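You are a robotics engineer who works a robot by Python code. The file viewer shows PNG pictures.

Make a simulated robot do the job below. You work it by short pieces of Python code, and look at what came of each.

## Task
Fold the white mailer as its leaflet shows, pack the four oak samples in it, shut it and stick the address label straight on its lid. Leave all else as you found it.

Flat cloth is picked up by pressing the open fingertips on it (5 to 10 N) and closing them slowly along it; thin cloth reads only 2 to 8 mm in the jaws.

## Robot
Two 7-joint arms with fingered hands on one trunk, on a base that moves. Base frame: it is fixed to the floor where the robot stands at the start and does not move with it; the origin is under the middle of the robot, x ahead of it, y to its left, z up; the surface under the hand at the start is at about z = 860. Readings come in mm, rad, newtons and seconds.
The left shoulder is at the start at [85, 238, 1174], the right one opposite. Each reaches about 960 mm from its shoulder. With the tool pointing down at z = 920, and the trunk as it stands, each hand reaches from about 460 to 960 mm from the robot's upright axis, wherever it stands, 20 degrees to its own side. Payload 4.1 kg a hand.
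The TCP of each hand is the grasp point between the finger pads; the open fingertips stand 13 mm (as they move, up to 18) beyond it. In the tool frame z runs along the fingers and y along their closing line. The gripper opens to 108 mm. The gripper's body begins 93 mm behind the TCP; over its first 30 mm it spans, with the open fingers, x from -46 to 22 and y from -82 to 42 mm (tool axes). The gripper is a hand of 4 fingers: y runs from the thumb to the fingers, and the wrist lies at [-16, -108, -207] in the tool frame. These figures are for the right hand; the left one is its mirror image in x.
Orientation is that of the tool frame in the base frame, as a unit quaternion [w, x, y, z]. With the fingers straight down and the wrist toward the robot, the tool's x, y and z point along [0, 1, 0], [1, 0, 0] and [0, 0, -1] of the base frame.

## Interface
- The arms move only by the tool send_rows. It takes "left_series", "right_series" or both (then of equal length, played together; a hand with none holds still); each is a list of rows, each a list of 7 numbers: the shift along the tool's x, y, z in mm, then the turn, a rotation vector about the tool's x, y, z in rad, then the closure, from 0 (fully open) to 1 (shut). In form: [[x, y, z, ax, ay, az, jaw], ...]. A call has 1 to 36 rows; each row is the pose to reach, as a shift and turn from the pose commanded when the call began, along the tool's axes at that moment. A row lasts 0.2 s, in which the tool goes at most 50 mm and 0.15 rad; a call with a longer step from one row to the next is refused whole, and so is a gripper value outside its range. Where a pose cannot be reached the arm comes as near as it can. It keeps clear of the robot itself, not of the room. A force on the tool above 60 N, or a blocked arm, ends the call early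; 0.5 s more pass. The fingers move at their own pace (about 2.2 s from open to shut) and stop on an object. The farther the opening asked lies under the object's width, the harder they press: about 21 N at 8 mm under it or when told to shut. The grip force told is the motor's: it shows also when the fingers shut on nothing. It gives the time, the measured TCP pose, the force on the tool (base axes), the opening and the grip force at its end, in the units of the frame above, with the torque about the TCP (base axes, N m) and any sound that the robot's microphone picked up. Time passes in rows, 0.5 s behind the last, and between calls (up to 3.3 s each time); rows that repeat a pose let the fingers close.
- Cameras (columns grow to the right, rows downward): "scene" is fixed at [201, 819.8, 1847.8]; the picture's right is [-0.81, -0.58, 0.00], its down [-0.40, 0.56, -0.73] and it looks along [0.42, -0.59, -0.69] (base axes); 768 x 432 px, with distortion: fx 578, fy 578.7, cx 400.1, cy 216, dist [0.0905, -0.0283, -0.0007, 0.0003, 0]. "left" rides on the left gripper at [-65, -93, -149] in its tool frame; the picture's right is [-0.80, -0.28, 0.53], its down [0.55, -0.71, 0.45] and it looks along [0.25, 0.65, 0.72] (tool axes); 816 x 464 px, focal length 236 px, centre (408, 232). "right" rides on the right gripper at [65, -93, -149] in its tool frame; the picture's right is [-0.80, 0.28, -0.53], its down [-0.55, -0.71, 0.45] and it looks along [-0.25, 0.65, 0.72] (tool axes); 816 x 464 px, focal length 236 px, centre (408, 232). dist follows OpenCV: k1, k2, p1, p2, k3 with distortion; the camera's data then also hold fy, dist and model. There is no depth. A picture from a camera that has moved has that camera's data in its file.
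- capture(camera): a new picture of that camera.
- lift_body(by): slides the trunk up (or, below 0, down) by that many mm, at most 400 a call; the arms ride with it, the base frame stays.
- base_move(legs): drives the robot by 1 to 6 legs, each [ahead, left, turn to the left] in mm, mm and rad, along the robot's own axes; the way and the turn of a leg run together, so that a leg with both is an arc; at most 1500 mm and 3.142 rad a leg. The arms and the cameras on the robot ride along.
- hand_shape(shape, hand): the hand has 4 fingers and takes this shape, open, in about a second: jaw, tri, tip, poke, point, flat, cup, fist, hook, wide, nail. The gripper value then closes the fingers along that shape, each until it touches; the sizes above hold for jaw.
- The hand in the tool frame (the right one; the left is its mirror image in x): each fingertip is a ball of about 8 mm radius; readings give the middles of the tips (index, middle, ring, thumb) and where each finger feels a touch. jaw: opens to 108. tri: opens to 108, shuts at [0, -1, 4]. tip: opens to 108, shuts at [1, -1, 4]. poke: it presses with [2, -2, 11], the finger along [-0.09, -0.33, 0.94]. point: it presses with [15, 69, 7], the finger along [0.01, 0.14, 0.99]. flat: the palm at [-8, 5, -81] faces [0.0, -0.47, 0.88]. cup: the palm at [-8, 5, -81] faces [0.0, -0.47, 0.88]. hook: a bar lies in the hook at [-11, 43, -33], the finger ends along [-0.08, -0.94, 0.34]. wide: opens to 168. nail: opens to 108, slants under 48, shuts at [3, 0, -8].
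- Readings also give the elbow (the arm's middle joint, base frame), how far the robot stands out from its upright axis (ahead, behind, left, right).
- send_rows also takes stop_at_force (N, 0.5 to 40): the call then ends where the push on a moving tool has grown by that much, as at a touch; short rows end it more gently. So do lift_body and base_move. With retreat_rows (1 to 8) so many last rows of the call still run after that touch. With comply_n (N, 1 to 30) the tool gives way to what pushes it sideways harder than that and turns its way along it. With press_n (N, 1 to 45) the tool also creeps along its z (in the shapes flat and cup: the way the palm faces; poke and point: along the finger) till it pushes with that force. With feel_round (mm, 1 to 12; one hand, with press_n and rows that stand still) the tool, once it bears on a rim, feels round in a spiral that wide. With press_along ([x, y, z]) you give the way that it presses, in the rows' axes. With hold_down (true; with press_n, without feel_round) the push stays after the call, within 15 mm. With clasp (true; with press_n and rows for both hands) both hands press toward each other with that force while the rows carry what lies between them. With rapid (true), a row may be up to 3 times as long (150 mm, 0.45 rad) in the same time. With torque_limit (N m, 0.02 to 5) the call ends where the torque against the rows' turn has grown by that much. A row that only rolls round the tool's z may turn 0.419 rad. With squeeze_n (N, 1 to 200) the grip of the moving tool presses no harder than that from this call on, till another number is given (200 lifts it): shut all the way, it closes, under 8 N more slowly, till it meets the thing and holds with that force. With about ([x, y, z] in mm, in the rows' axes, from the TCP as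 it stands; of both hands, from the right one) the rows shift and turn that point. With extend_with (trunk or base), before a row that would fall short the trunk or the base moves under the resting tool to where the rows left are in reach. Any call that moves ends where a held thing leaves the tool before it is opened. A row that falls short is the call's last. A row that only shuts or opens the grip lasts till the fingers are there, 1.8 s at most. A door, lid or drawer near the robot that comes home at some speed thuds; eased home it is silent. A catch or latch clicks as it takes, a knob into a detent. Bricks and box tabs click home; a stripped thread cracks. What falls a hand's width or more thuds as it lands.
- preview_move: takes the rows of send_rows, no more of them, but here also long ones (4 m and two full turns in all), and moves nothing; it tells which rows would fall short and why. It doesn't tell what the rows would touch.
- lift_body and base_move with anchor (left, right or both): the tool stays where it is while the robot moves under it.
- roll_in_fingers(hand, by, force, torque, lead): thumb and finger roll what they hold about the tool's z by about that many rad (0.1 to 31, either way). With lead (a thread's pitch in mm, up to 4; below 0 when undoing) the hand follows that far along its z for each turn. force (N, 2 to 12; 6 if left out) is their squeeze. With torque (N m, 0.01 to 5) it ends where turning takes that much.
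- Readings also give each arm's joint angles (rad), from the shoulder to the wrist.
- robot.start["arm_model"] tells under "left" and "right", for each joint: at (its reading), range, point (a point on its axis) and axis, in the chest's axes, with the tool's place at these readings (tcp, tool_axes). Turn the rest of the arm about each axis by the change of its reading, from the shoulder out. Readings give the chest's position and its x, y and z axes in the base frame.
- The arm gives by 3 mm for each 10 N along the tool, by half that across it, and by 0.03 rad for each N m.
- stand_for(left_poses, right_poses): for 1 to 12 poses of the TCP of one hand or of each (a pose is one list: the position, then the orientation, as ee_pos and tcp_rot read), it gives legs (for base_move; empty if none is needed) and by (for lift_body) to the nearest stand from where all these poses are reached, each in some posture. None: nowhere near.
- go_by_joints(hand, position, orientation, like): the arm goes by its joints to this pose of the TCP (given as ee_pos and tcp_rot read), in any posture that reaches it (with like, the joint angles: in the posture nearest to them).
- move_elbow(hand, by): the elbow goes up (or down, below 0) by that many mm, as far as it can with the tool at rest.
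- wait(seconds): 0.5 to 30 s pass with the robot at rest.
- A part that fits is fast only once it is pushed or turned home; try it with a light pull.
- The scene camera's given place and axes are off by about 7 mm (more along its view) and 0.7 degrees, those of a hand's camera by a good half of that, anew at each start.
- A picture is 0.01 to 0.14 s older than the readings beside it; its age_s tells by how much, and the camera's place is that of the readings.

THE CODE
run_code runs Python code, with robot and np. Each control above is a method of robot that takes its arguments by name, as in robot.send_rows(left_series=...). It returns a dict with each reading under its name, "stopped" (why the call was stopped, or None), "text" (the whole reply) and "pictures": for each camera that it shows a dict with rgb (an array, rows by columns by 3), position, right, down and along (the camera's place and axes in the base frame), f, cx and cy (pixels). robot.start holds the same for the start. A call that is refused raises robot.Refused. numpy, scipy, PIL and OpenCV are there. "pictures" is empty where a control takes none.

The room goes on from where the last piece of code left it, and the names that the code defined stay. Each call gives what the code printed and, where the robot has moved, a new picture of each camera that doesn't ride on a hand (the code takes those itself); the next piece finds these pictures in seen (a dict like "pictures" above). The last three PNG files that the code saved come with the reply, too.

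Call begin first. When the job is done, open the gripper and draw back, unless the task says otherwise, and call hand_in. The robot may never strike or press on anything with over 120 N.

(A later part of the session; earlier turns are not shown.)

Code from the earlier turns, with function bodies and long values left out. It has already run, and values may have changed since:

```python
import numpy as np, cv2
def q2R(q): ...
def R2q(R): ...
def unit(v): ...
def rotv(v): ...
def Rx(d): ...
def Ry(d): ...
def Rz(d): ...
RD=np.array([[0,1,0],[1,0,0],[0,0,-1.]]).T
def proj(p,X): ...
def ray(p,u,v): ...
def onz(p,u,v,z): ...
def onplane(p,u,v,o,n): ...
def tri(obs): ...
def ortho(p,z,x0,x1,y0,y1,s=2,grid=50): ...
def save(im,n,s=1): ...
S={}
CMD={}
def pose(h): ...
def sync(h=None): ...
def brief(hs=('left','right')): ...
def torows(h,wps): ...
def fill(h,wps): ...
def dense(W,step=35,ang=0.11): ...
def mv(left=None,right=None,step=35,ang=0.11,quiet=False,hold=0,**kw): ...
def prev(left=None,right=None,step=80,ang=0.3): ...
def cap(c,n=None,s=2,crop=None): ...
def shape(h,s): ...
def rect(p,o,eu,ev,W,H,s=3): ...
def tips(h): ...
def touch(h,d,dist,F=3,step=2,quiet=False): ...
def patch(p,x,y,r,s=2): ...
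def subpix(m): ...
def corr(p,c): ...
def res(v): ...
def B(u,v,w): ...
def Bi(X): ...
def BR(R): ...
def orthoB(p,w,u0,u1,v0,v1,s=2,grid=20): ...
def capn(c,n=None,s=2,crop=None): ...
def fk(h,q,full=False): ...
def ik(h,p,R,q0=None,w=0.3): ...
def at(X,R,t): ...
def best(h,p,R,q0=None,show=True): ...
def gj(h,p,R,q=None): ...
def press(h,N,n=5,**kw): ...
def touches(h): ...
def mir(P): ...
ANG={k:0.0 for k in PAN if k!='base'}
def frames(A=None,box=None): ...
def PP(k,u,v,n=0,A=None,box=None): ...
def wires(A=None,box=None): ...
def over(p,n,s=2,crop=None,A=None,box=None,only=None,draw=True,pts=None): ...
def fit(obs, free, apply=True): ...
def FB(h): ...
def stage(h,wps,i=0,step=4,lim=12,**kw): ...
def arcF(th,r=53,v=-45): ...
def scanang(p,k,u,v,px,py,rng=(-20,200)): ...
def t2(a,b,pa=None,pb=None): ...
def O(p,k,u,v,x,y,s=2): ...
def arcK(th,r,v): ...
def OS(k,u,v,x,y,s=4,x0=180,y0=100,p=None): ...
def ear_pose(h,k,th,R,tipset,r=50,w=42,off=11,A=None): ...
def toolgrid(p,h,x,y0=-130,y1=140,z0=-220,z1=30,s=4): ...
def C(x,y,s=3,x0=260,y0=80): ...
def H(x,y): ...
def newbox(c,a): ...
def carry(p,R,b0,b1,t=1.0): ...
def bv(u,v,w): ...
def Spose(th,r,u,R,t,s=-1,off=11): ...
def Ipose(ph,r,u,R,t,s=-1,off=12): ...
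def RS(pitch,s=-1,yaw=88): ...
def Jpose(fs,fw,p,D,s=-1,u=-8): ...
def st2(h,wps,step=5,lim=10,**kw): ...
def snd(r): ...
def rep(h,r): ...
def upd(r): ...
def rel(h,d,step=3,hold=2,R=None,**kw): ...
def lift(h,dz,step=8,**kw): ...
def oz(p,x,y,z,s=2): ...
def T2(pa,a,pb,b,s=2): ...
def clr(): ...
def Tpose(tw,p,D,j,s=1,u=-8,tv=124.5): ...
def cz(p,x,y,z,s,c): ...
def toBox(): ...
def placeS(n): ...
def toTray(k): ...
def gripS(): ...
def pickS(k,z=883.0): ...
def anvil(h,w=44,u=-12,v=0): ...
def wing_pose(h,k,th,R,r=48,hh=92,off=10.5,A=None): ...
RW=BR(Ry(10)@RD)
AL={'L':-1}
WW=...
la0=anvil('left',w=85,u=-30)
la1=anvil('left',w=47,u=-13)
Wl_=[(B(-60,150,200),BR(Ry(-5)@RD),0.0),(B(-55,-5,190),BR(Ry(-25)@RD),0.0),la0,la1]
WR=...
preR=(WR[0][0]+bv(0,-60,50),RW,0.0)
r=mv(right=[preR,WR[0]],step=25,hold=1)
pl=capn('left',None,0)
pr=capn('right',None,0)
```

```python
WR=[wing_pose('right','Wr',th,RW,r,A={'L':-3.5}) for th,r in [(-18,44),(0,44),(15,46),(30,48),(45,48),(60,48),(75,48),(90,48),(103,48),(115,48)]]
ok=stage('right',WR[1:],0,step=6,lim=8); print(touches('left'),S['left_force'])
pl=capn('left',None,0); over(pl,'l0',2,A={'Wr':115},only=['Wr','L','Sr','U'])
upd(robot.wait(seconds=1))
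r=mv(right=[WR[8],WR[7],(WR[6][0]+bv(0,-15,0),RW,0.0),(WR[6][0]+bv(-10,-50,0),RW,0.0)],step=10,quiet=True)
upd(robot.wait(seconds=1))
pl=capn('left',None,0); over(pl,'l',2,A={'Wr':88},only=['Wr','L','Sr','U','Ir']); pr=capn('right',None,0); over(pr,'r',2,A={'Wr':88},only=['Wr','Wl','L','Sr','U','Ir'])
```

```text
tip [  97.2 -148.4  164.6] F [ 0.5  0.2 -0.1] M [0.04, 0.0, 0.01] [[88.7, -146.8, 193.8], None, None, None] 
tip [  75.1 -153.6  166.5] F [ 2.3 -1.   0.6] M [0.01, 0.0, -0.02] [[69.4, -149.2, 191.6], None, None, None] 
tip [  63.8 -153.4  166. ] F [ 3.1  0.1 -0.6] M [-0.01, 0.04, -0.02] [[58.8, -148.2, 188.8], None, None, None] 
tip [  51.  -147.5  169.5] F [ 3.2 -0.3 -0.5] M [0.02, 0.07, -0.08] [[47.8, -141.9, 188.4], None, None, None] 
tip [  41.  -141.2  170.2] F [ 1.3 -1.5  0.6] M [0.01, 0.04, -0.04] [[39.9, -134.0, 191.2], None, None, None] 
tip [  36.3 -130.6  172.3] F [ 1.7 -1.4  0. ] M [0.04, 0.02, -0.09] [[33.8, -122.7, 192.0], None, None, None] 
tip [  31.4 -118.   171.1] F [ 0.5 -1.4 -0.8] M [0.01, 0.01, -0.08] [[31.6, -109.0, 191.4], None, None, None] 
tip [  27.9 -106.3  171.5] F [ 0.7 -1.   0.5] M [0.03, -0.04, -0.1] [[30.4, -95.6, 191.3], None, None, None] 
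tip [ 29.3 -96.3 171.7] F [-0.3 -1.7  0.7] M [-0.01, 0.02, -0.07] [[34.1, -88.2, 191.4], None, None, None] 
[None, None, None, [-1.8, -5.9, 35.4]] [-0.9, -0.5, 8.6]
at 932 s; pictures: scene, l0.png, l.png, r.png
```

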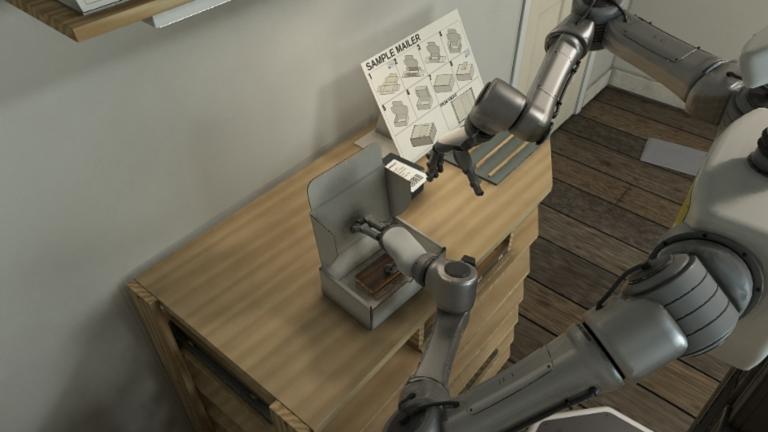

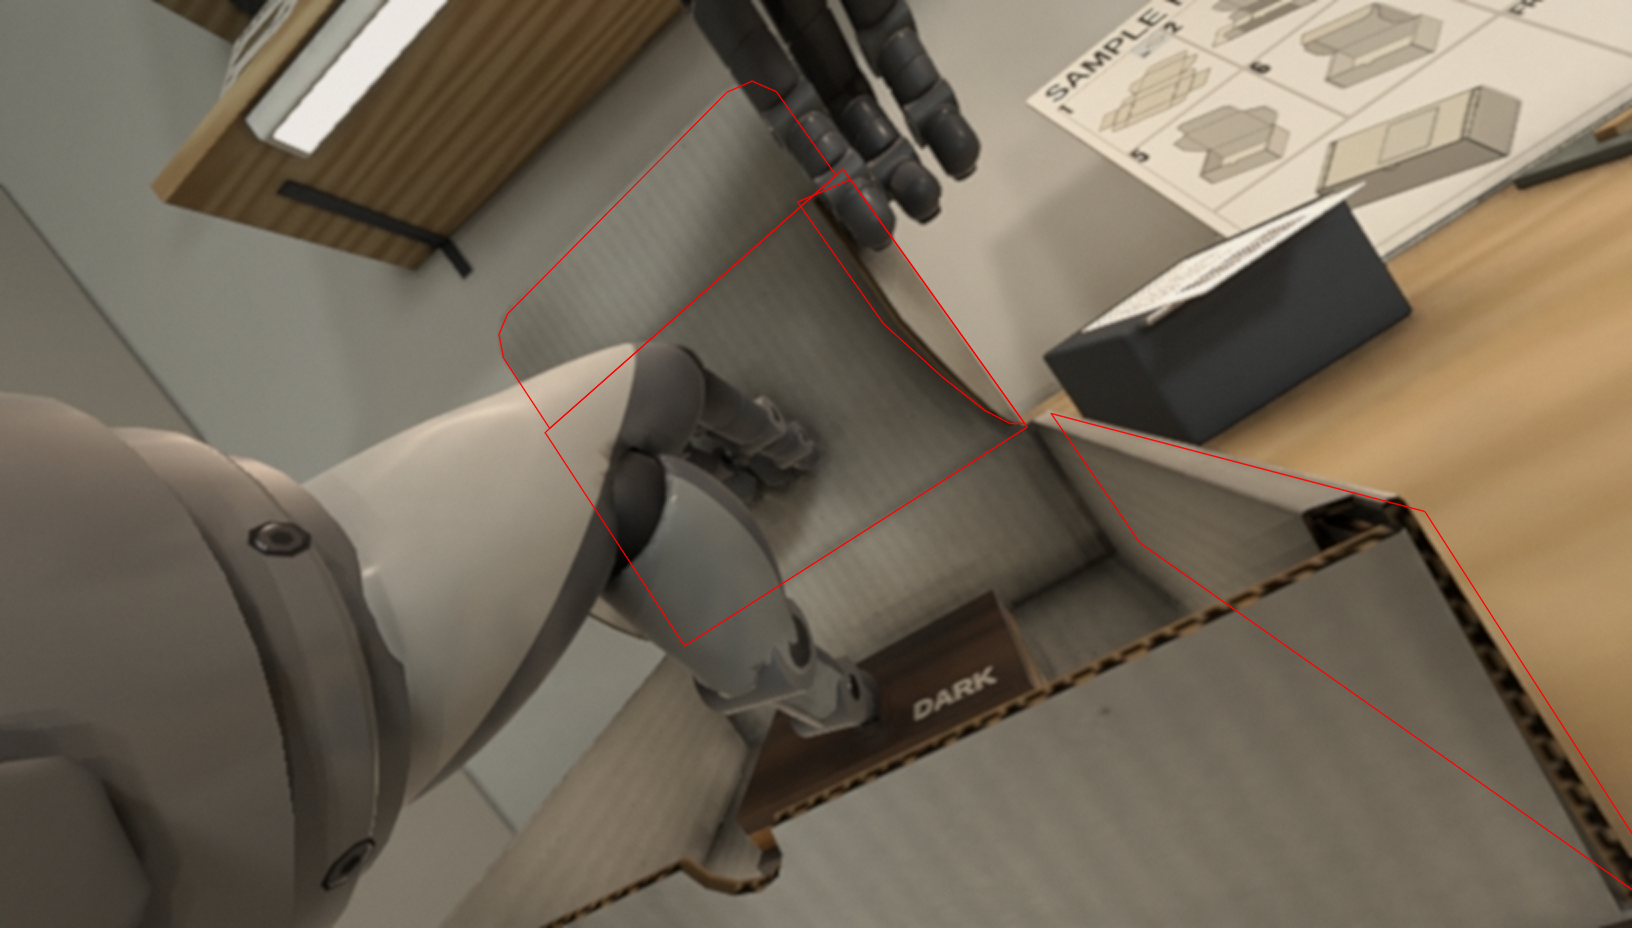

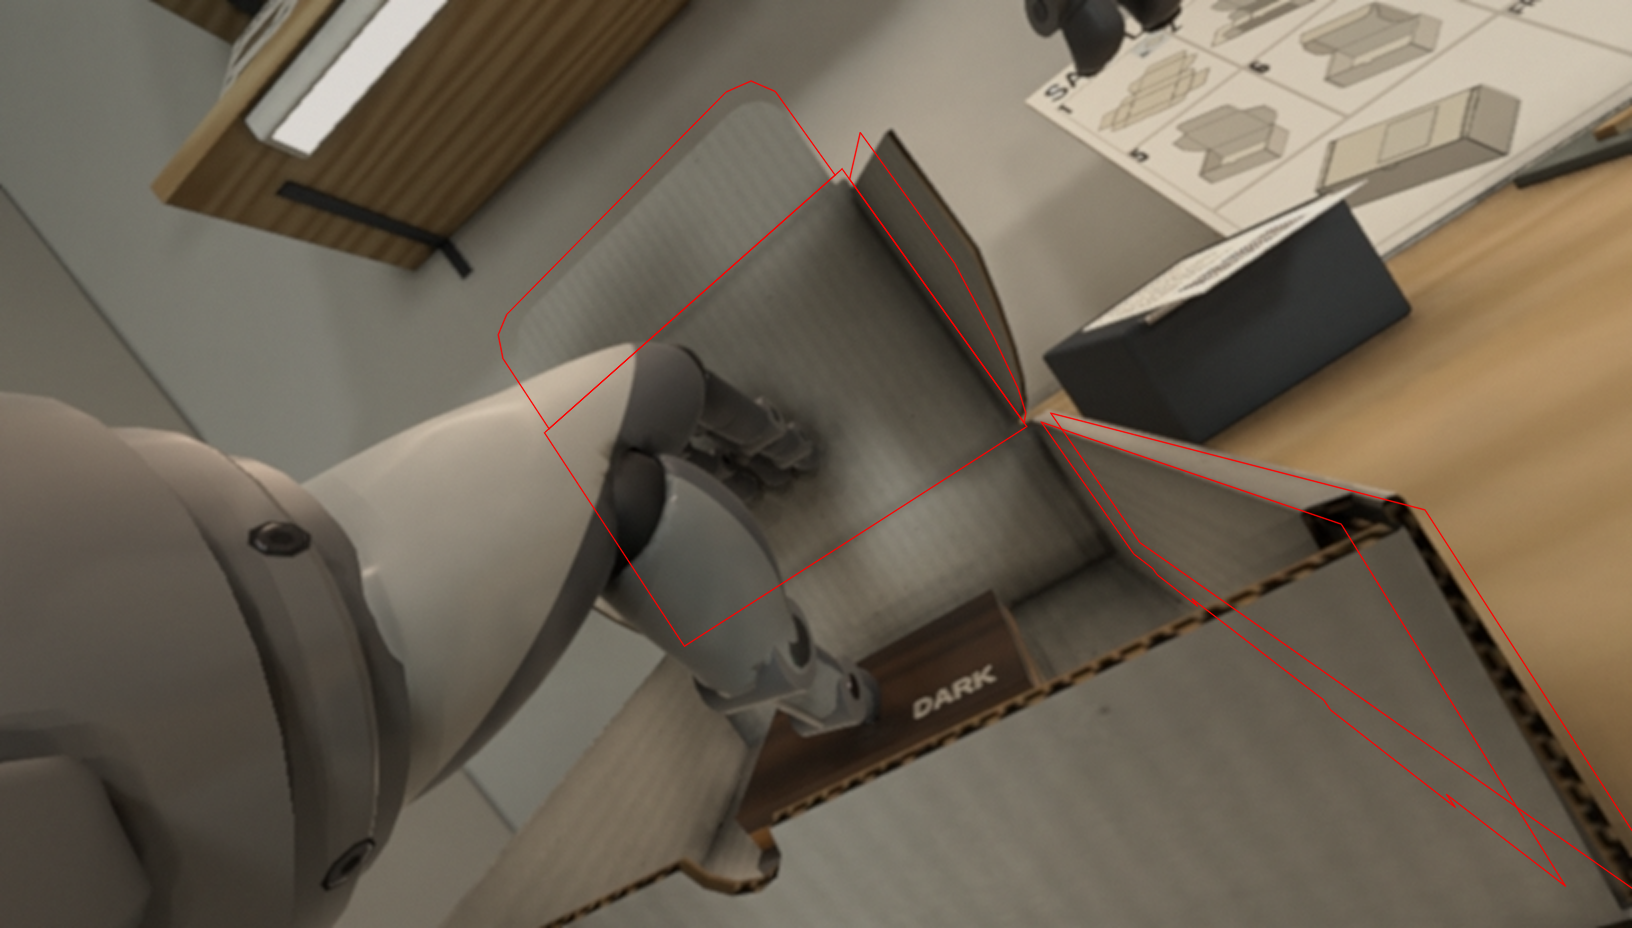

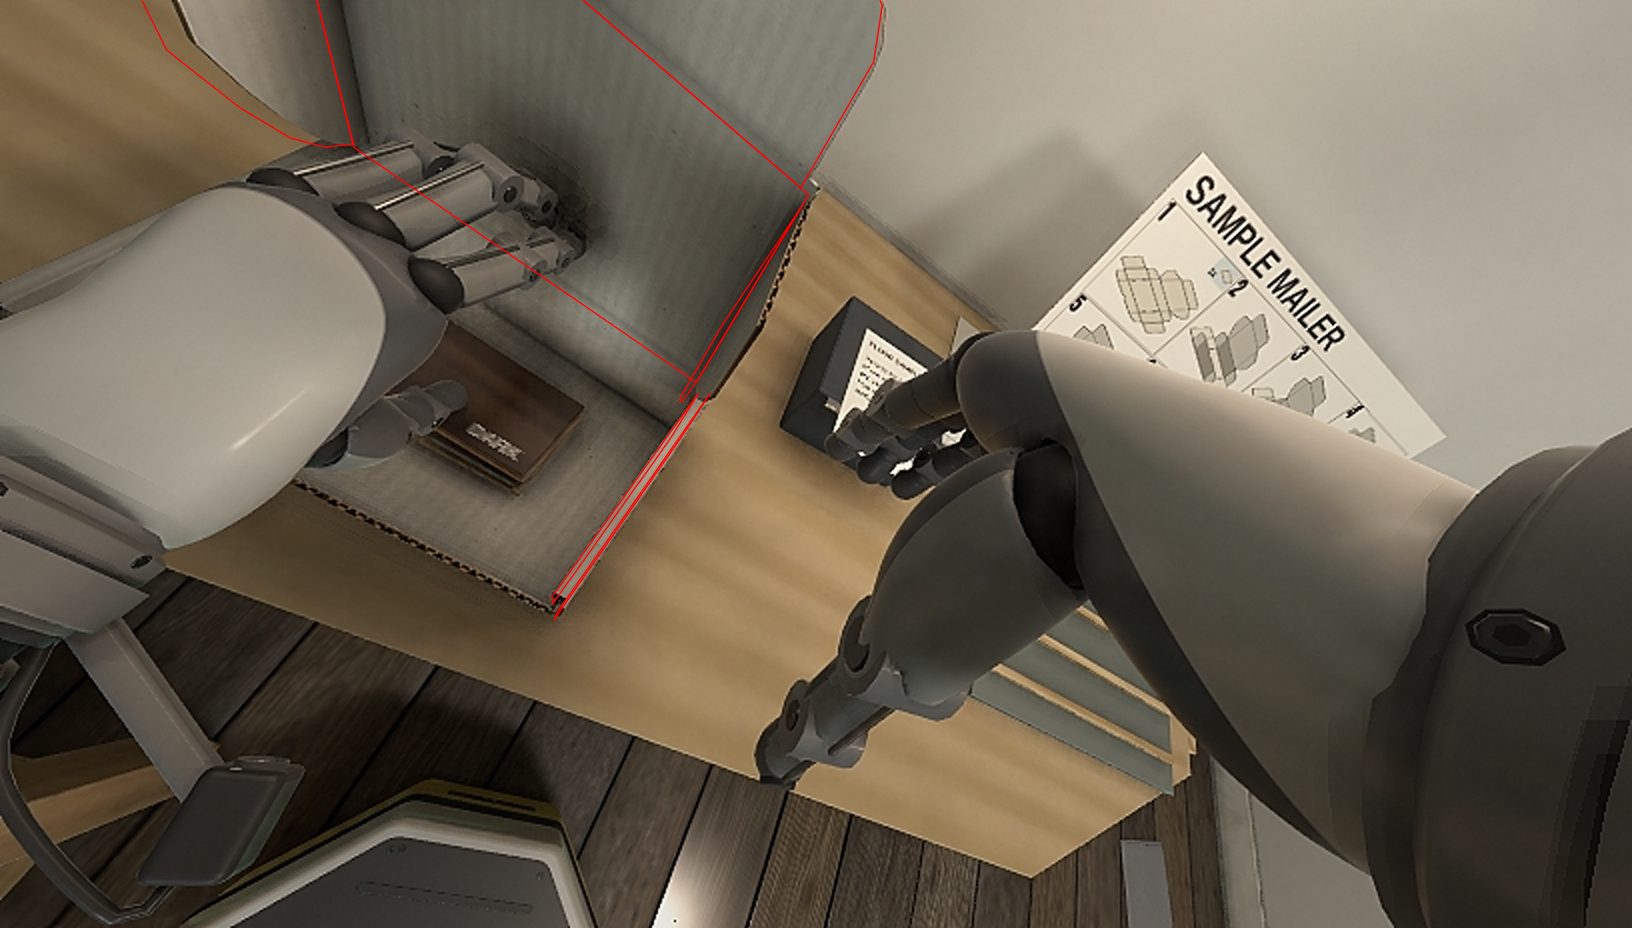

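```python
ANG['Wr']=80
obs=[O(pl,'Sr',-75.5,-186.5,1392,500),O(pl,'Wr',262,-167.5,888,131),O(pl,'Wr',209,-167.5,975,248),O(pl,'L',289,-105,845,180),O(pl,'base',74,-107.5,1112,552),O(pl,'F',-145,-11,772,828),O(pl,'F',-145,11,683,868),
O(pr,'Wr',262,-167.5,761,322),O(pr,'L',289,-105,813,187),O(pr,'Sr',-75.5,-186.5,560,610),O(pr,'Wl',209,167.5,195,40),O(pr,'base',74,-107.5,672,428)]
fit(obs,['x','y','a','L','Wr','Wl','F'])
WR2=[wing_pose('right','Wr',th,RW,48) for th in (65,80,95,108,119)]
ok=stage('right',WR2,0,step=7,lim=8)
pl=capn('left',None,0); over(pl,'l0',2,A={'Wr':119},only=['Wr','L','Sr','U'])
r=mv(right=WR2[::-1][1:]+[(WR2[0][0]+bv(-10,-40,0),RW,0.0)],step=10,quiet=True)
upd(robot.wait(seconds=1))
pl=capn('left',None,0); over(pl,'l',2,A={'Wr':88},only=['Wr','L','Sr','U','Ir']); pr=capn('right',None,0); over(pr,'r',2,A={'Wr':88},only=['Wr','Wl','L','Sr','U','Ir'])
```

```text
{'x': 703.6, 'y': 150.0, 'a': -7.9, 'L': -6.6, 'Wr': 78.3, 'Wl': 98.3, 'F': 84.9} res [-0.6  1.2 -2.7 -4.8 -0.8 -2.6 -0.5 -0.   2.7 -0.6  0.7 -0.6  0.5  0.9
 -1.1 -1.2  1.  -2.   0.8 -3.2 -0.9  1.6  0.9 -1.4]
tip [  51.  -136.5  170.6] F [ 0.  -0.1 -0.3] M [0.0, 0.0, 0.01] None 
tip [  45.1 -122.4  171.7] F [ 0.6 -0.1 -0.2] M [-0.01, 0.0, -0.02] None 
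tip [  40.1 -115.   171.7] F [ 0.7 -0.5 -0.6] M [0.03, -0.01, 0.01] [[41.5, -105.4, 194.1], None, None, None] 
tip [  32.2 -102.6  172.8] F [0.2 0.  0.7] M [-0.01, -0.01, -0.04] [[34.9, -93.7, 193.0], None, None, None] 
tip [ 39.1 -92.3 171.6] F [-1.4 -2.   0.7] M [0.02, -0.07, -0.07] [[42.1, -84.0, 191.7], None, None, None]
at 948 s; pictures: scene, l0.png, l.png, r.png
```

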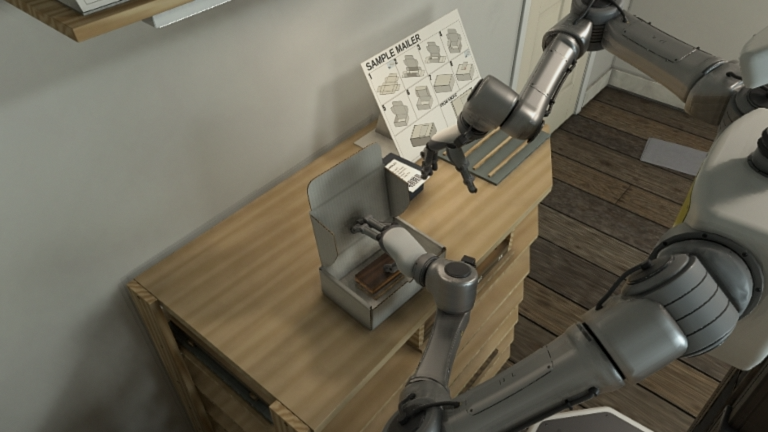

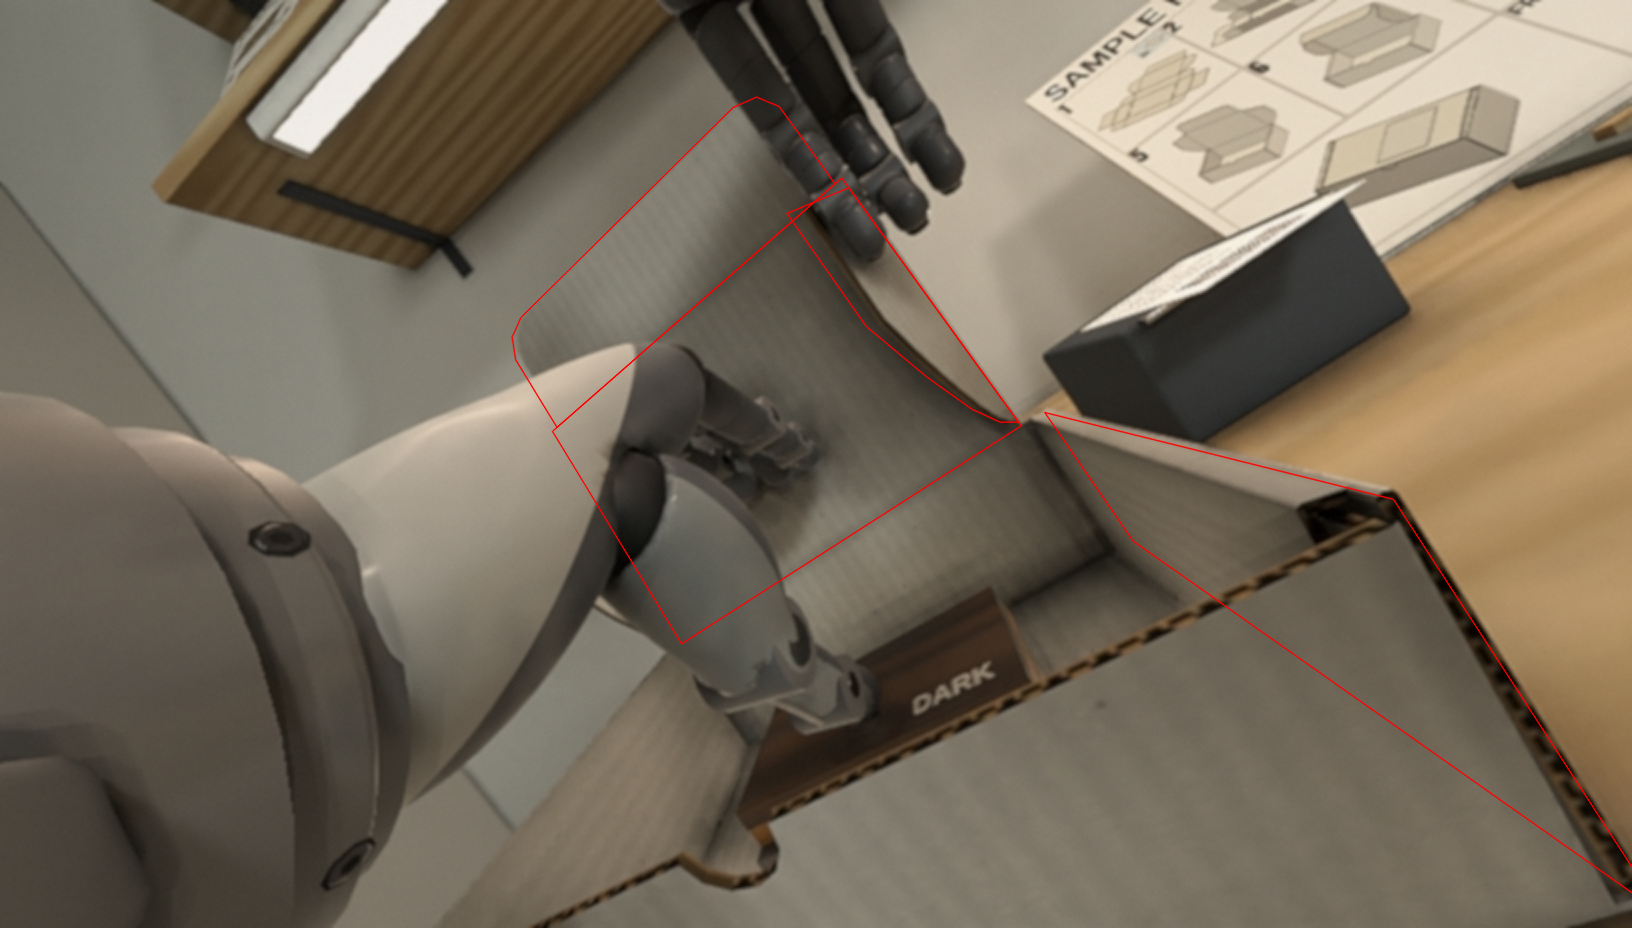

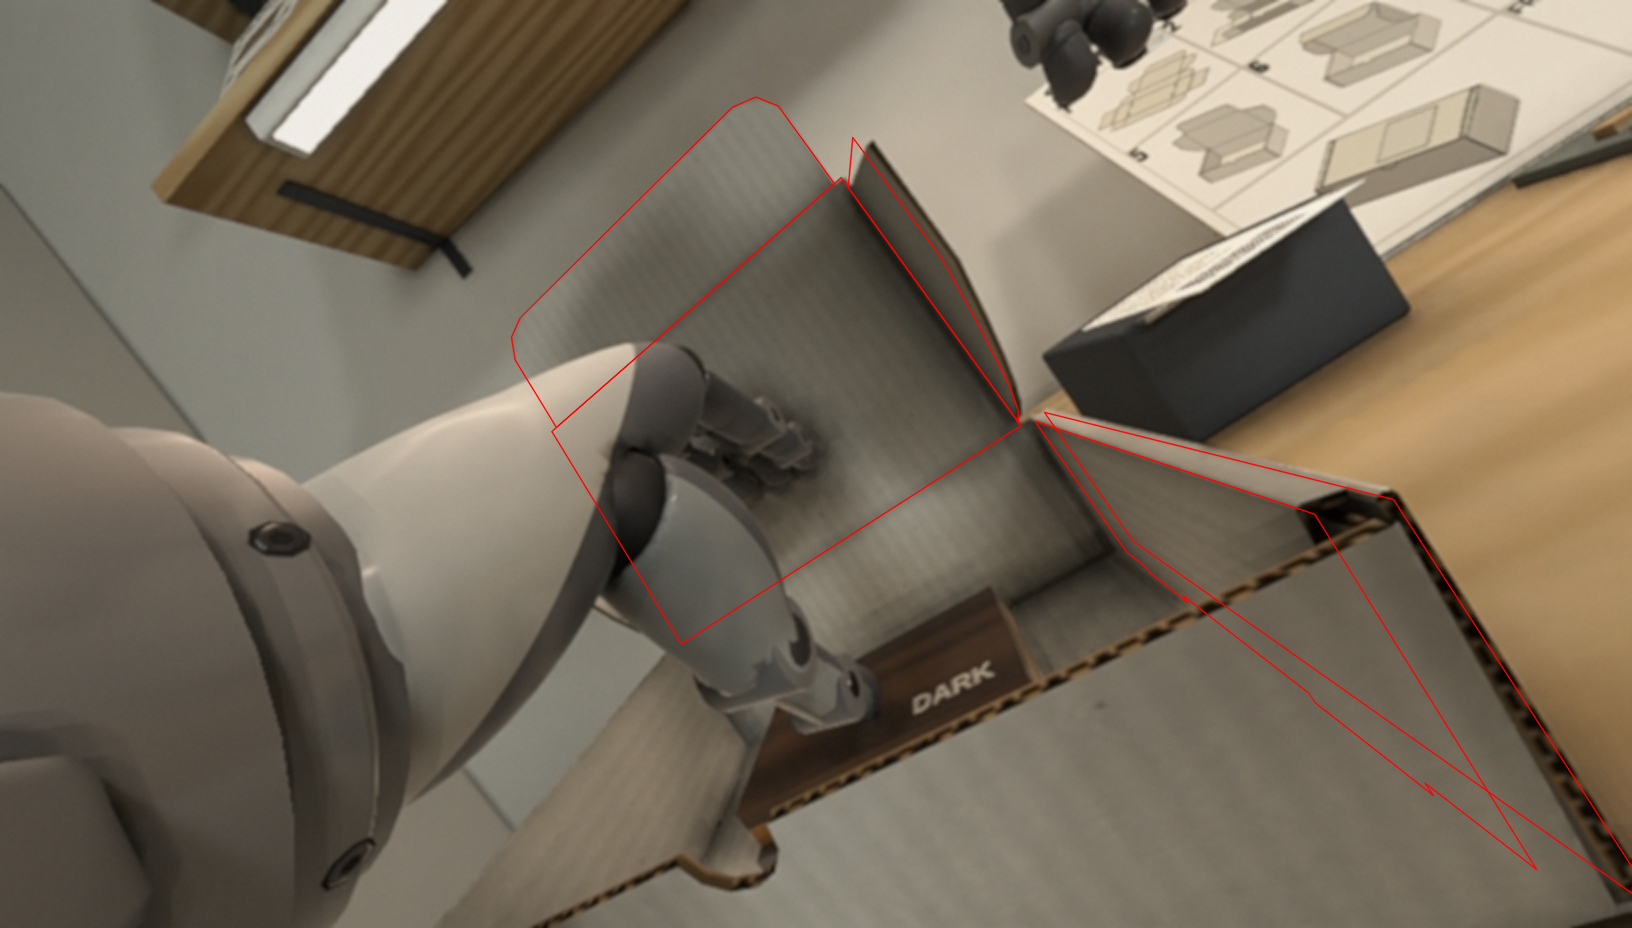

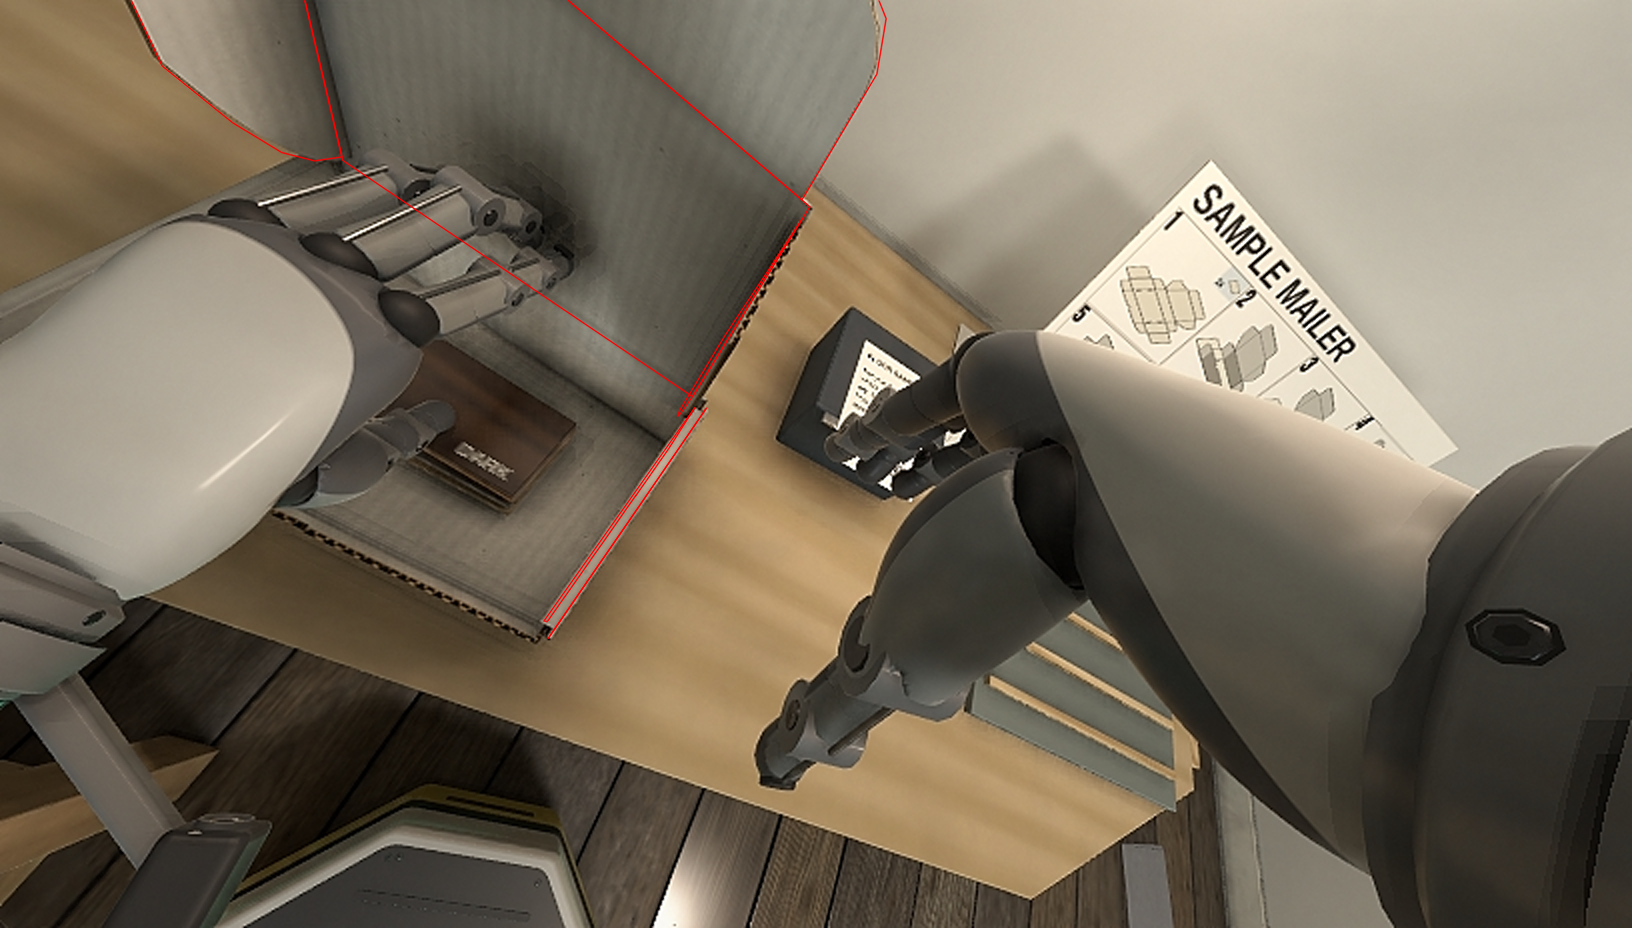

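```python
ANG['Wr']=84
sync('left')
try: r=lift('left',22,step=5)
except RuntimeError: pass
sync('left'); print(S['left_force'],np.round(Bi(tips('left'))))
r=mv(left=[anvil('left',w=95,u=-45),(B(-90,20,190),BR(Ry(-25)@RD),0.0),(B(-110,200,200),BR(Rz(-20)@Ry(-10)@RD),0.0),(B(-40,260,170),BR(Rz(-45)@Ry(-5)@RD),0.0)],step=25,quiet=True); print(S['left_elbow'])
def tuck_pose(U,lead,r=48,j=1.0,v=0,A=None,back=0):
    A={**(A or {}),'U':U}; Rk,t=frames(A)['U']
    X=Rk@np.array([289+r+back,v,-1.35])+t
    ang=(A.get('K',ANG['K'])+A.get('L',ANG['L'])+U)-90
    R=BR(Ry(-(ang+lead))@RD)
    return (X-R@np.array([0,0,3.5]),R,j)
t0=tuck_pose(0,0,j=0.55,back=45); t1=tuck_pose(0,0,j=0.55)
TU=[tuck_pose(U,ld) for U,ld in [(0,6),(10,10),(20,10),(32,8),(45,5),(60,0),(75,-4),(90,-8)]]
p,R=CMD['right']
up=[(B(-20,-170,320),RW,0.55),(B(40,-20,335),t0[1],0.55),t0]
r=prev(right=up+[t1]+TU)
if 'every row' in r['text']:
    r=mv(right=up,step=30,hold=2)
pl=capn('left',None,0); over(pl,'l',2); pr=capn('right',None,0); over(pr,'r',2)
```

```text
[0.0, -0.9, 0.3] [[ 70. -15. 138.]
 [ 72.   3. 140.]
 [ 70.  22. 143.]
 [-17.   1.  55.]]
!! far from cmd left [ 66.5 237.9  -6.6]
[1.552, 0.77, -1.471, 2.154, 1.114, -1.492, 1.892]
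right_elbow: [533.1, -374.0, 1312.3]
left joints allow a turn about the tool's z of: [1.571, -0.698]
trunk travel left (down, up): [-760.0, 180.0]
robot x, y, heading: [90.1, -0.3, -0.001]
stands out: [662.0, 289.0, 612.0, 441.0]
chest position: [93.5, 1.2, 1251.2]
chest axes: [[1.0, -0.0036, -0.0039], [0.0036, 1.0, -0.0008], [0.004, 0.0008, 1.0]]
Traceback (most recent call last):
  File "code136", line 6, in <module>
    r=mv(left=[anvil('left',w=95,u=-45),(B(-90,20,190),BR(Ry(-25)@RD),0.0),(B(-110,200,200),BR(Rz(-20)@Ry(-10)@RD),0.0),(B(-40,260,170),BR(Rz(-45)@Ry(-5)@RD),0.0)],step=25,quiet=True); print(S['left_elbow'])
RuntimeError: short
at 953 s; pictures: scene
```

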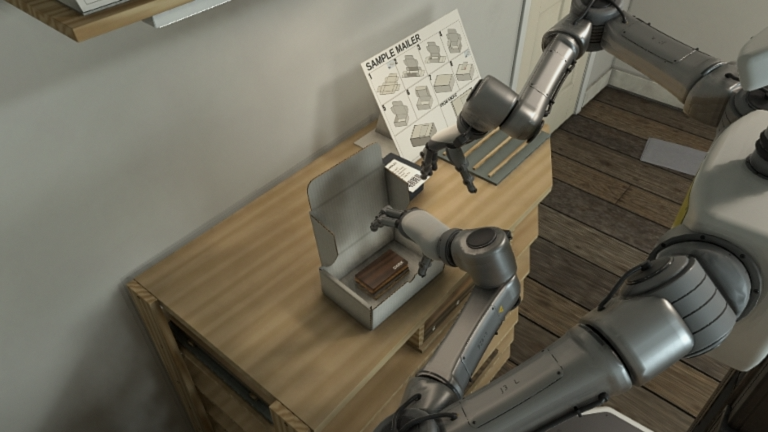

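```python
print(S['stopped']); print(S['text'][:900]); sync('left'); print(np.round(Bi(pose('left')[0])))
wps=[(B(-70,90,200),BR(Rz(-20)@Ry(-15)@RD),0.0),(B(-60,200,200),BR(Rz(-35)@Ry(-8)@RD),0.0),(B(-30,260,170),BR(Rz(-45)@Ry(-5)@RD),0.0)]
r=prev(left=wps)
```

```text
None
clock: 953.5
left_ee_pos: [633.1, 175.1, 1036.6]
left_tcp_rot: [0.19, 0.73, 0.636, 0.164]
left_force: [-0.8, 0.5, 0.1]
left_moment: [-0.03, 0.0, -0.04]
left_width: 107.9
left_grip_force: 0.0
left_shape: jaw
left_fingertips: [[-8.5, 59.0, 4.2], [9.2, 61.8, 4.6], [28.4, 61.4, 1.0], [7.4, -61.7, 1.7]]
left_joint angles: [0.646, 1.077, -1.112, 2.52, -0.134, -1.393, 1.454]
left_elbow: [360.2, 540.9, 1112.9]
left hand out of reach, approached as far as the arm can: row 7 (row 7: joint 4 at its end (1 is at the shoulder); short by 20.0 mm and 0.07 rad)
right_ee_pos: [663.5, -30.8, 1045.7]
right_tcp_rot: [-0.066, 0.752, 0.653, -0.057]
right_force: [0.0, -0.5, 0.3]
right_moment: [-0.01, 0.03, -0.02]
right_width: 104.7
right_grip_force: 0.0
right_shape: jaw
right_fingertips: [[8.6, 61.3, 3.7], [-10.5, 60.7, 3.7], [-28.1, 61.7, 0.6], [-7.1, -60.3, 2.8]]
right_joint angles: [1.552, 0.77, -1.471, 2.1
[-73.  15. 177.]
every row is in reach
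left fingertips at the last pose, as now bent (base frame): [[738.0, 359.0, 1032.0], [753.0, 367.0, 1033.0], [768.0, 378.0, 1036.0], [678.0, 463.0, 1024.0]]
at 953 s; pictures: scene
```

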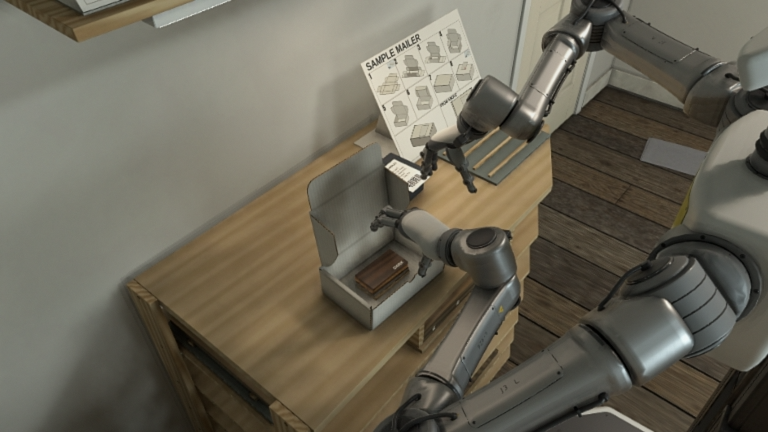

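```python
r=mv(left=wps,step=25,quiet=True); print(S['left_elbow'])
def tuck_pose(U,lead,r=48,j=1.0,v=0,A=None,back=0):
    A={**(A or {}),'U':U}; Rk,t=frames(A)['U']
    X=Rk@np.array([289+r+back,v,-1.35])+t
    ang=(A.get('K',ANG['K'])+A.get('L',ANG['L'])+U)-90
    R=BR(Ry(-(ang+lead))@RD)
    return (X-R@np.array([0,0,3.5]),R,j)
t0=tuck_pose(0,0,j=0.55,back=45); t1=tuck_pose(0,0,j=0.55)
TU=[tuck_pose(U,ld) for U,ld in [(0,6),(10,10),(20,10),(32,8),(45,5),(60,0),(75,-4),(90,-8)]]
up=[(B(-10,-190,320),RW,0.55),(B(40,-20,335),t0[1],0.55),t0]
r=prev(right=up+[t1]+TU)
if 'every row' in r['text']:
    r=mv(right=up,step=30,hold=2)
pl=capn('left',None,0); over(pl,'l',2); pr=capn('right',None,0); over(pr,'r',2)
```

```text
[296.4, 429.6, 950.6]
right hand would fall short: row 14, 15, 16 (row 14: the arm would meet the other arm; short by 3.0 mm and 0.035 rad; another posture of the arm reaches the last pose; with extend_with the robot looks for a place from which the rows are in reach)
right fingertips at the last pose, as now bent (base frame): [[772.0, 149.0, 1142.0], [769.0, 130.0, 1142.0], [763.0, 113.0, 1145.0], [733.0, 138.0, 1026.0]]
at 955 s; hardest press of base, trunk or arm so far: 37 N; pictures: scene, l.png, r.png
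```

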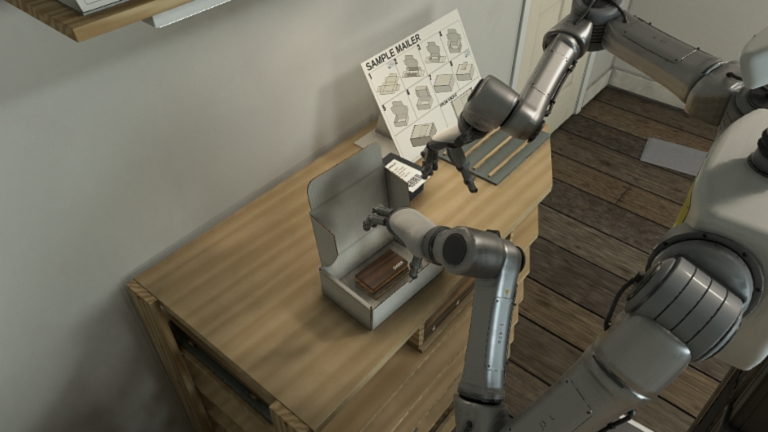

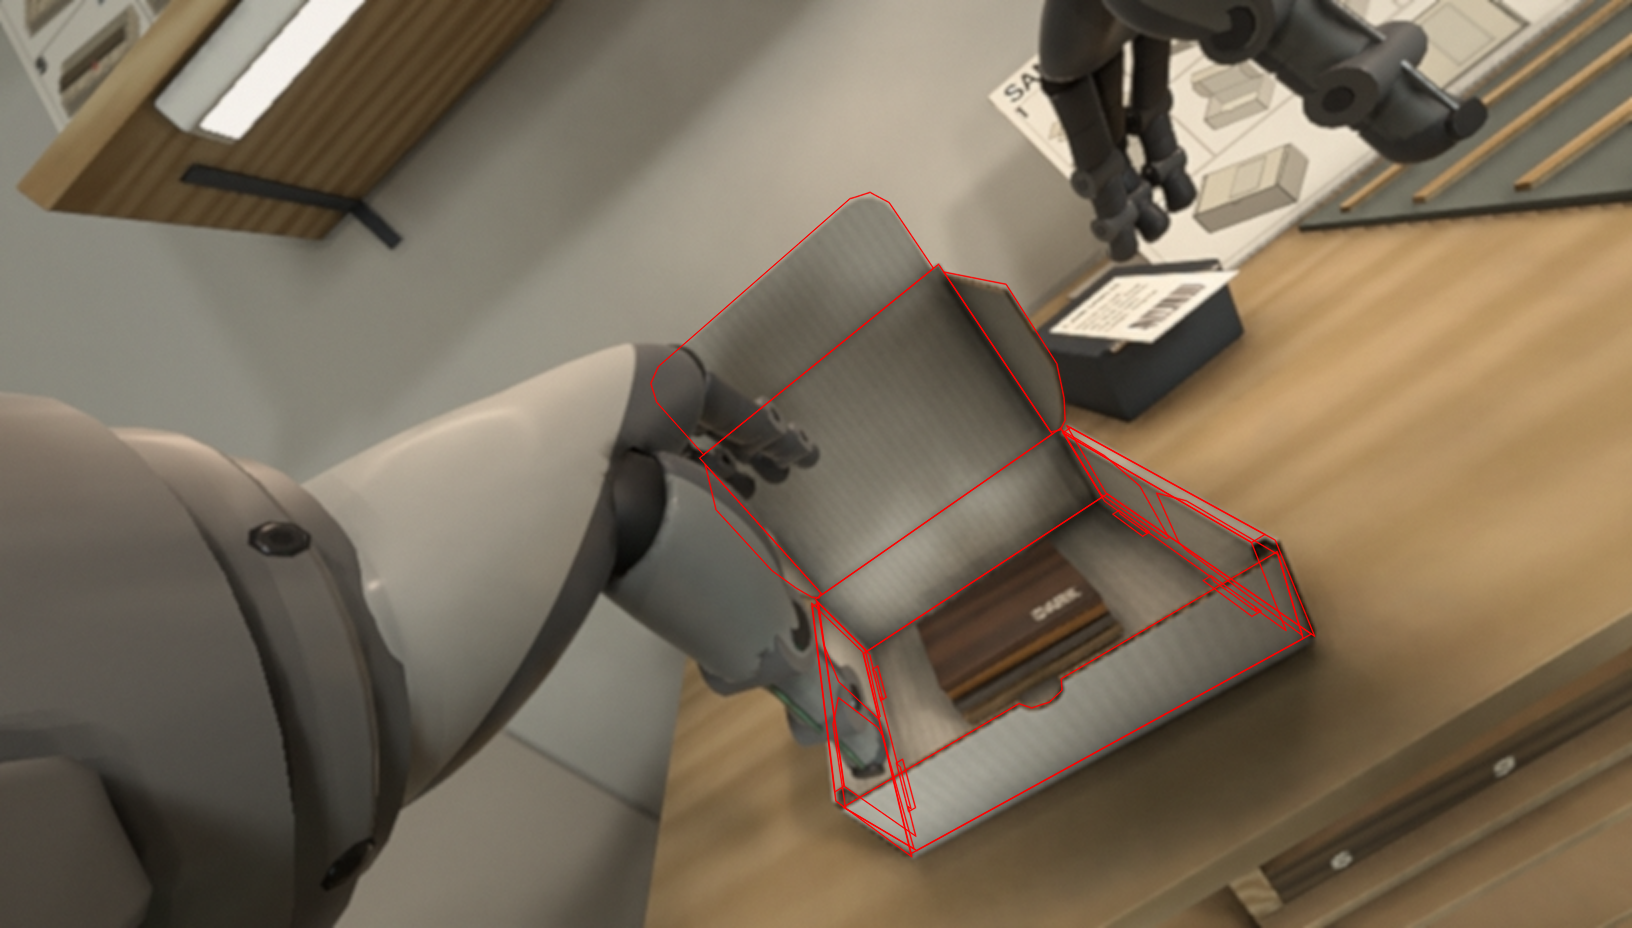

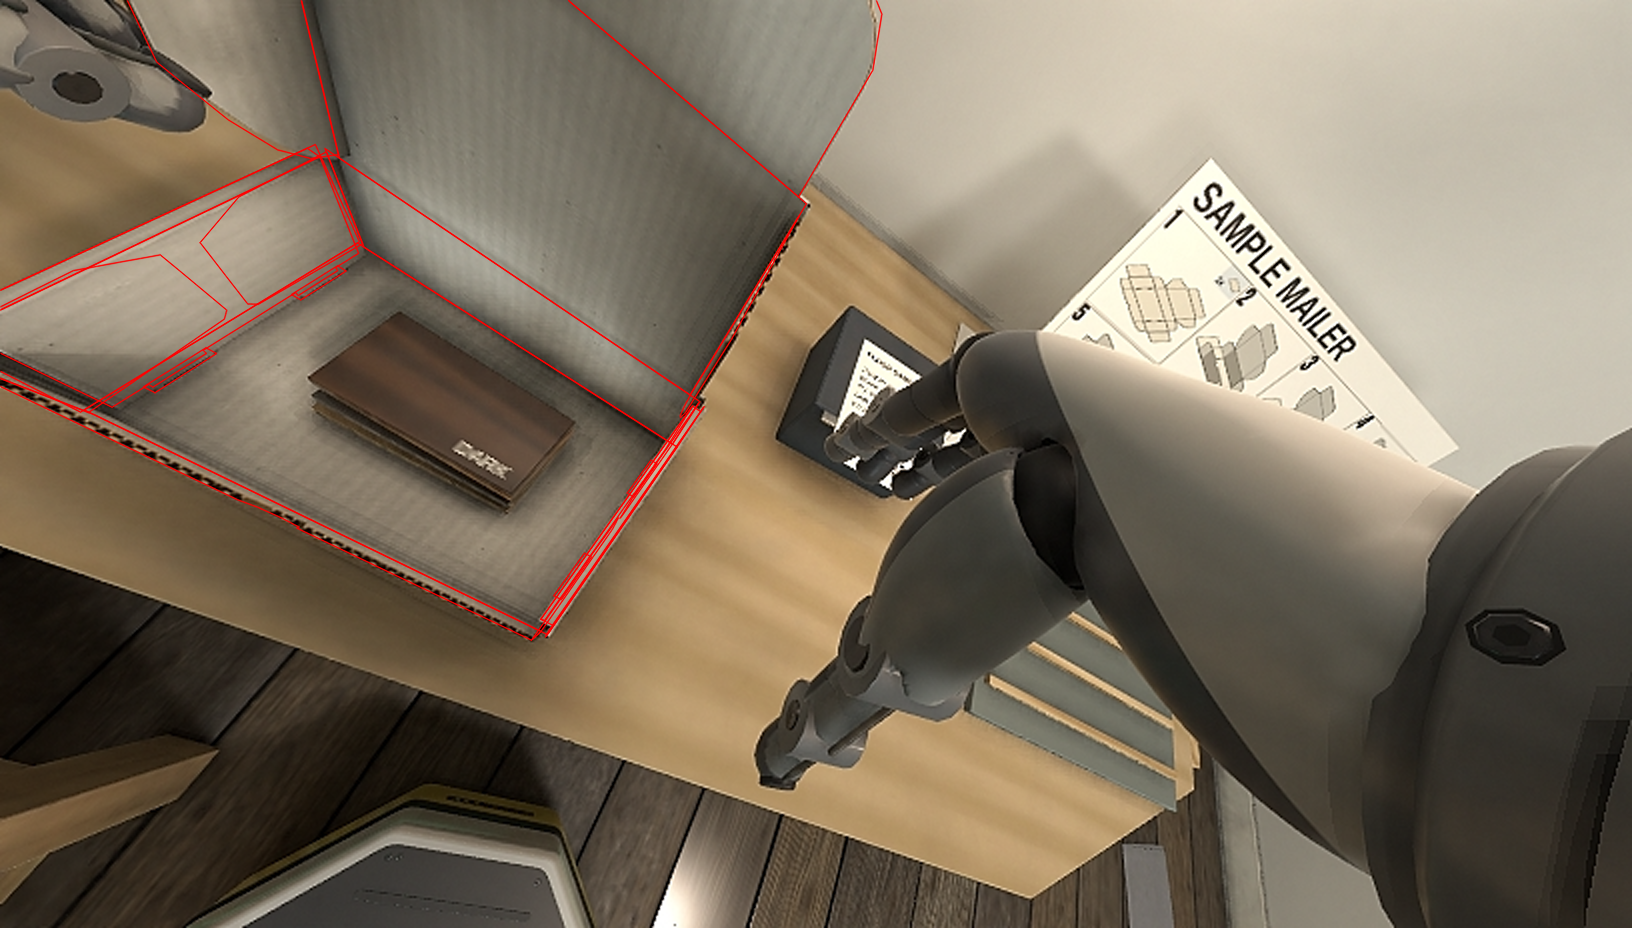

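```python
print(S['stopped']); print(S['text'][:700])
r=upd(robot.move_elbow(hand='left',by=200)); print(r['stopped'],S['left_elbow'],S['left_force'],S['left_joint angles'],S['left_ee_pos']); sync('left')
```

```text
stopped in row 3 (left hand): the arm was blocked (forearm on something outside); the commanded pose is now the measured one
clock: 954.6
left_ee_pos: [639.4, 193.4, 1048.0]
left_tcp_rot: [0.169, 0.763, 0.607, 0.144]
left_force: [0.0, -0.2, 0.5]
left_moment: [0.0, 0.01, 0.01]
left_width: 107.9
left_grip_force: 0.1
left_shape: jaw
left_fingertips: [[-8.5, 59.0, 4.2], [9.2, 61.8, 4.6], [28.4, 61.4, 1.0], [7.4, -61.7, 1.7]]
left_joint angles: [0.29, 0.579, -0.429, 2.519, 0.127, -1.484, 0.637]
left_elbow: [296.4, 429.6, 950.6]
right_ee_pos: [661.9, -30.8, 1045.2]
right_tcp_rot: [-0.067, 0.752, 0.653, -0.057]
right_force: [-0.7, 0.6, -0.8]
right_moment: [0.01, -0.02, 0.0]
right_width: 104.7
right_grip_force: 0.1
right_shape: jaw
right_fingertips: [[8.6, 61.3, 3.7], [-10.5, 60.7, 3.7], [-28.1, 61.7, 0.6], [-7.1, -60.3, 
None [298.8, 428.9, 950.5] [-0.3, 1.0, -0.2] [0.29, 0.579, -0.431, 2.519, 0.126, -1.484, 0.637] [637.9, 193.6, 1048.5]
at 955 s; hardest press of base, trunk or arm so far: 37 N; pictures: scene
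```

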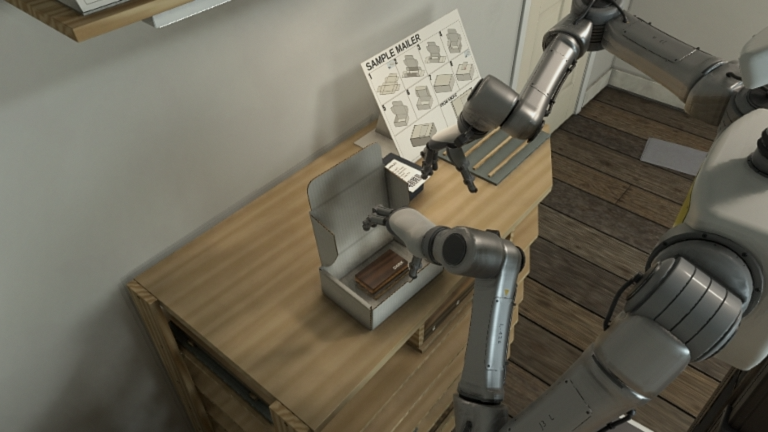

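```python
print([l for l in S['text'].split('\n') if 'elbow' in l])
r=upd(robot.lift_body(by=110)); sync(); print(r['stopped'],S['left_elbow'],S['left_ee_pos'],S['chest position'])
r=upd(robot.base_move(legs=[[-50,0,0]],anchor='both')) if False else r
p,R=CMD['left']
print(np.round(Bi(tips('left'))))
r=prev(left=[(p+bv(15,0,0),BR(Rz(-5)@Ry(-8)@RD))])
```

```text
['left_elbow: [298.8, 428.9, 950.5]', 'right_elbow: [533.1, -374.0, 1312.3]']
None [299.2, 429.1, 1057.8] [640.3, 194.4, 1156.9] [92.7, -0.4, 1363.7]
[[ -15.   22.  319.]
 [ -11.   39.  320.]
 [ -11.   58.  323.]
 [-123.   48.  269.]]
every row is in reach
left fingertips at the last pose, as now bent (base frame): [[709.0, 172.0, 1162.0], [716.0, 187.0, 1162.0], [719.0, 206.0, 1165.0], [596.0, 213.0, 1147.0]]
at 957 s; hardest press of base, trunk or arm so far: 37 N; pictures: scene
```

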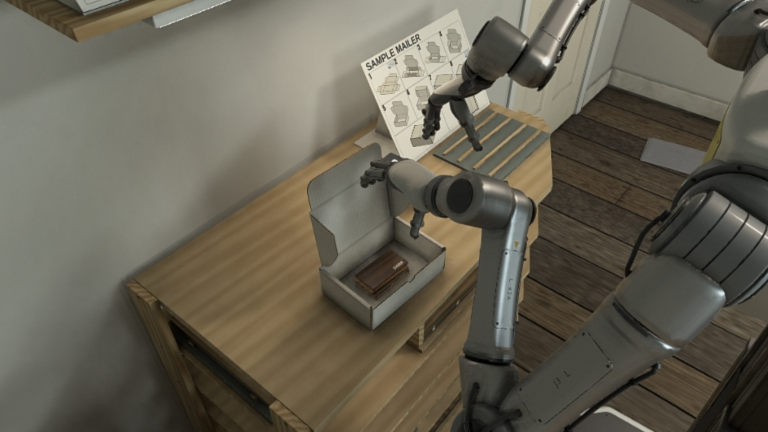

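```python
r=mv(left=[(p+bv(25,0,10),BR(Rz(-5)@Ry(-3)@RD))],step=10,quiet=True); print(r['stopped'],S['left_elbow'],S['left_joint angles'])
r=upd(robot.move_elbow(hand='left',by=250)); print(r['stopped'],S['left_elbow'],S['left_joint angles']); sync('left')
if S['left_elbow'][2]>1150:
    for w in [(B(-35,160,300),BR(Rz(-20)@RD)),(B(-10,270,260),BR(Rz(-45)@RD))]:
        r=mv(left=[w],step=25,quiet=True); print(r['stopped'],S['left_elbow'],S['left_joint angles'])
        if r['stopped']: break
```

```text
None [404.2, 420.8, 1123.3] [0.599, 0.602, -0.379, 2.356, 0.583, -1.873, 0.723]
None [405.8, 547.6, 1371.0] [1.157, 1.265, -1.218, 2.407, 0.787, -1.222, 1.333]
None [329.5, 587.0, 1413.0] [1.112, 1.52, -1.204, 2.194, 1.213, -0.796, 0.63]
None [342.0, 582.4, 1397.9] [1.084, 1.464, -1.15, 1.705, 1.991, -0.852, -0.595]
at 963 s; hardest press of base, trunk or arm so far: 37 N; pictures: scene
```

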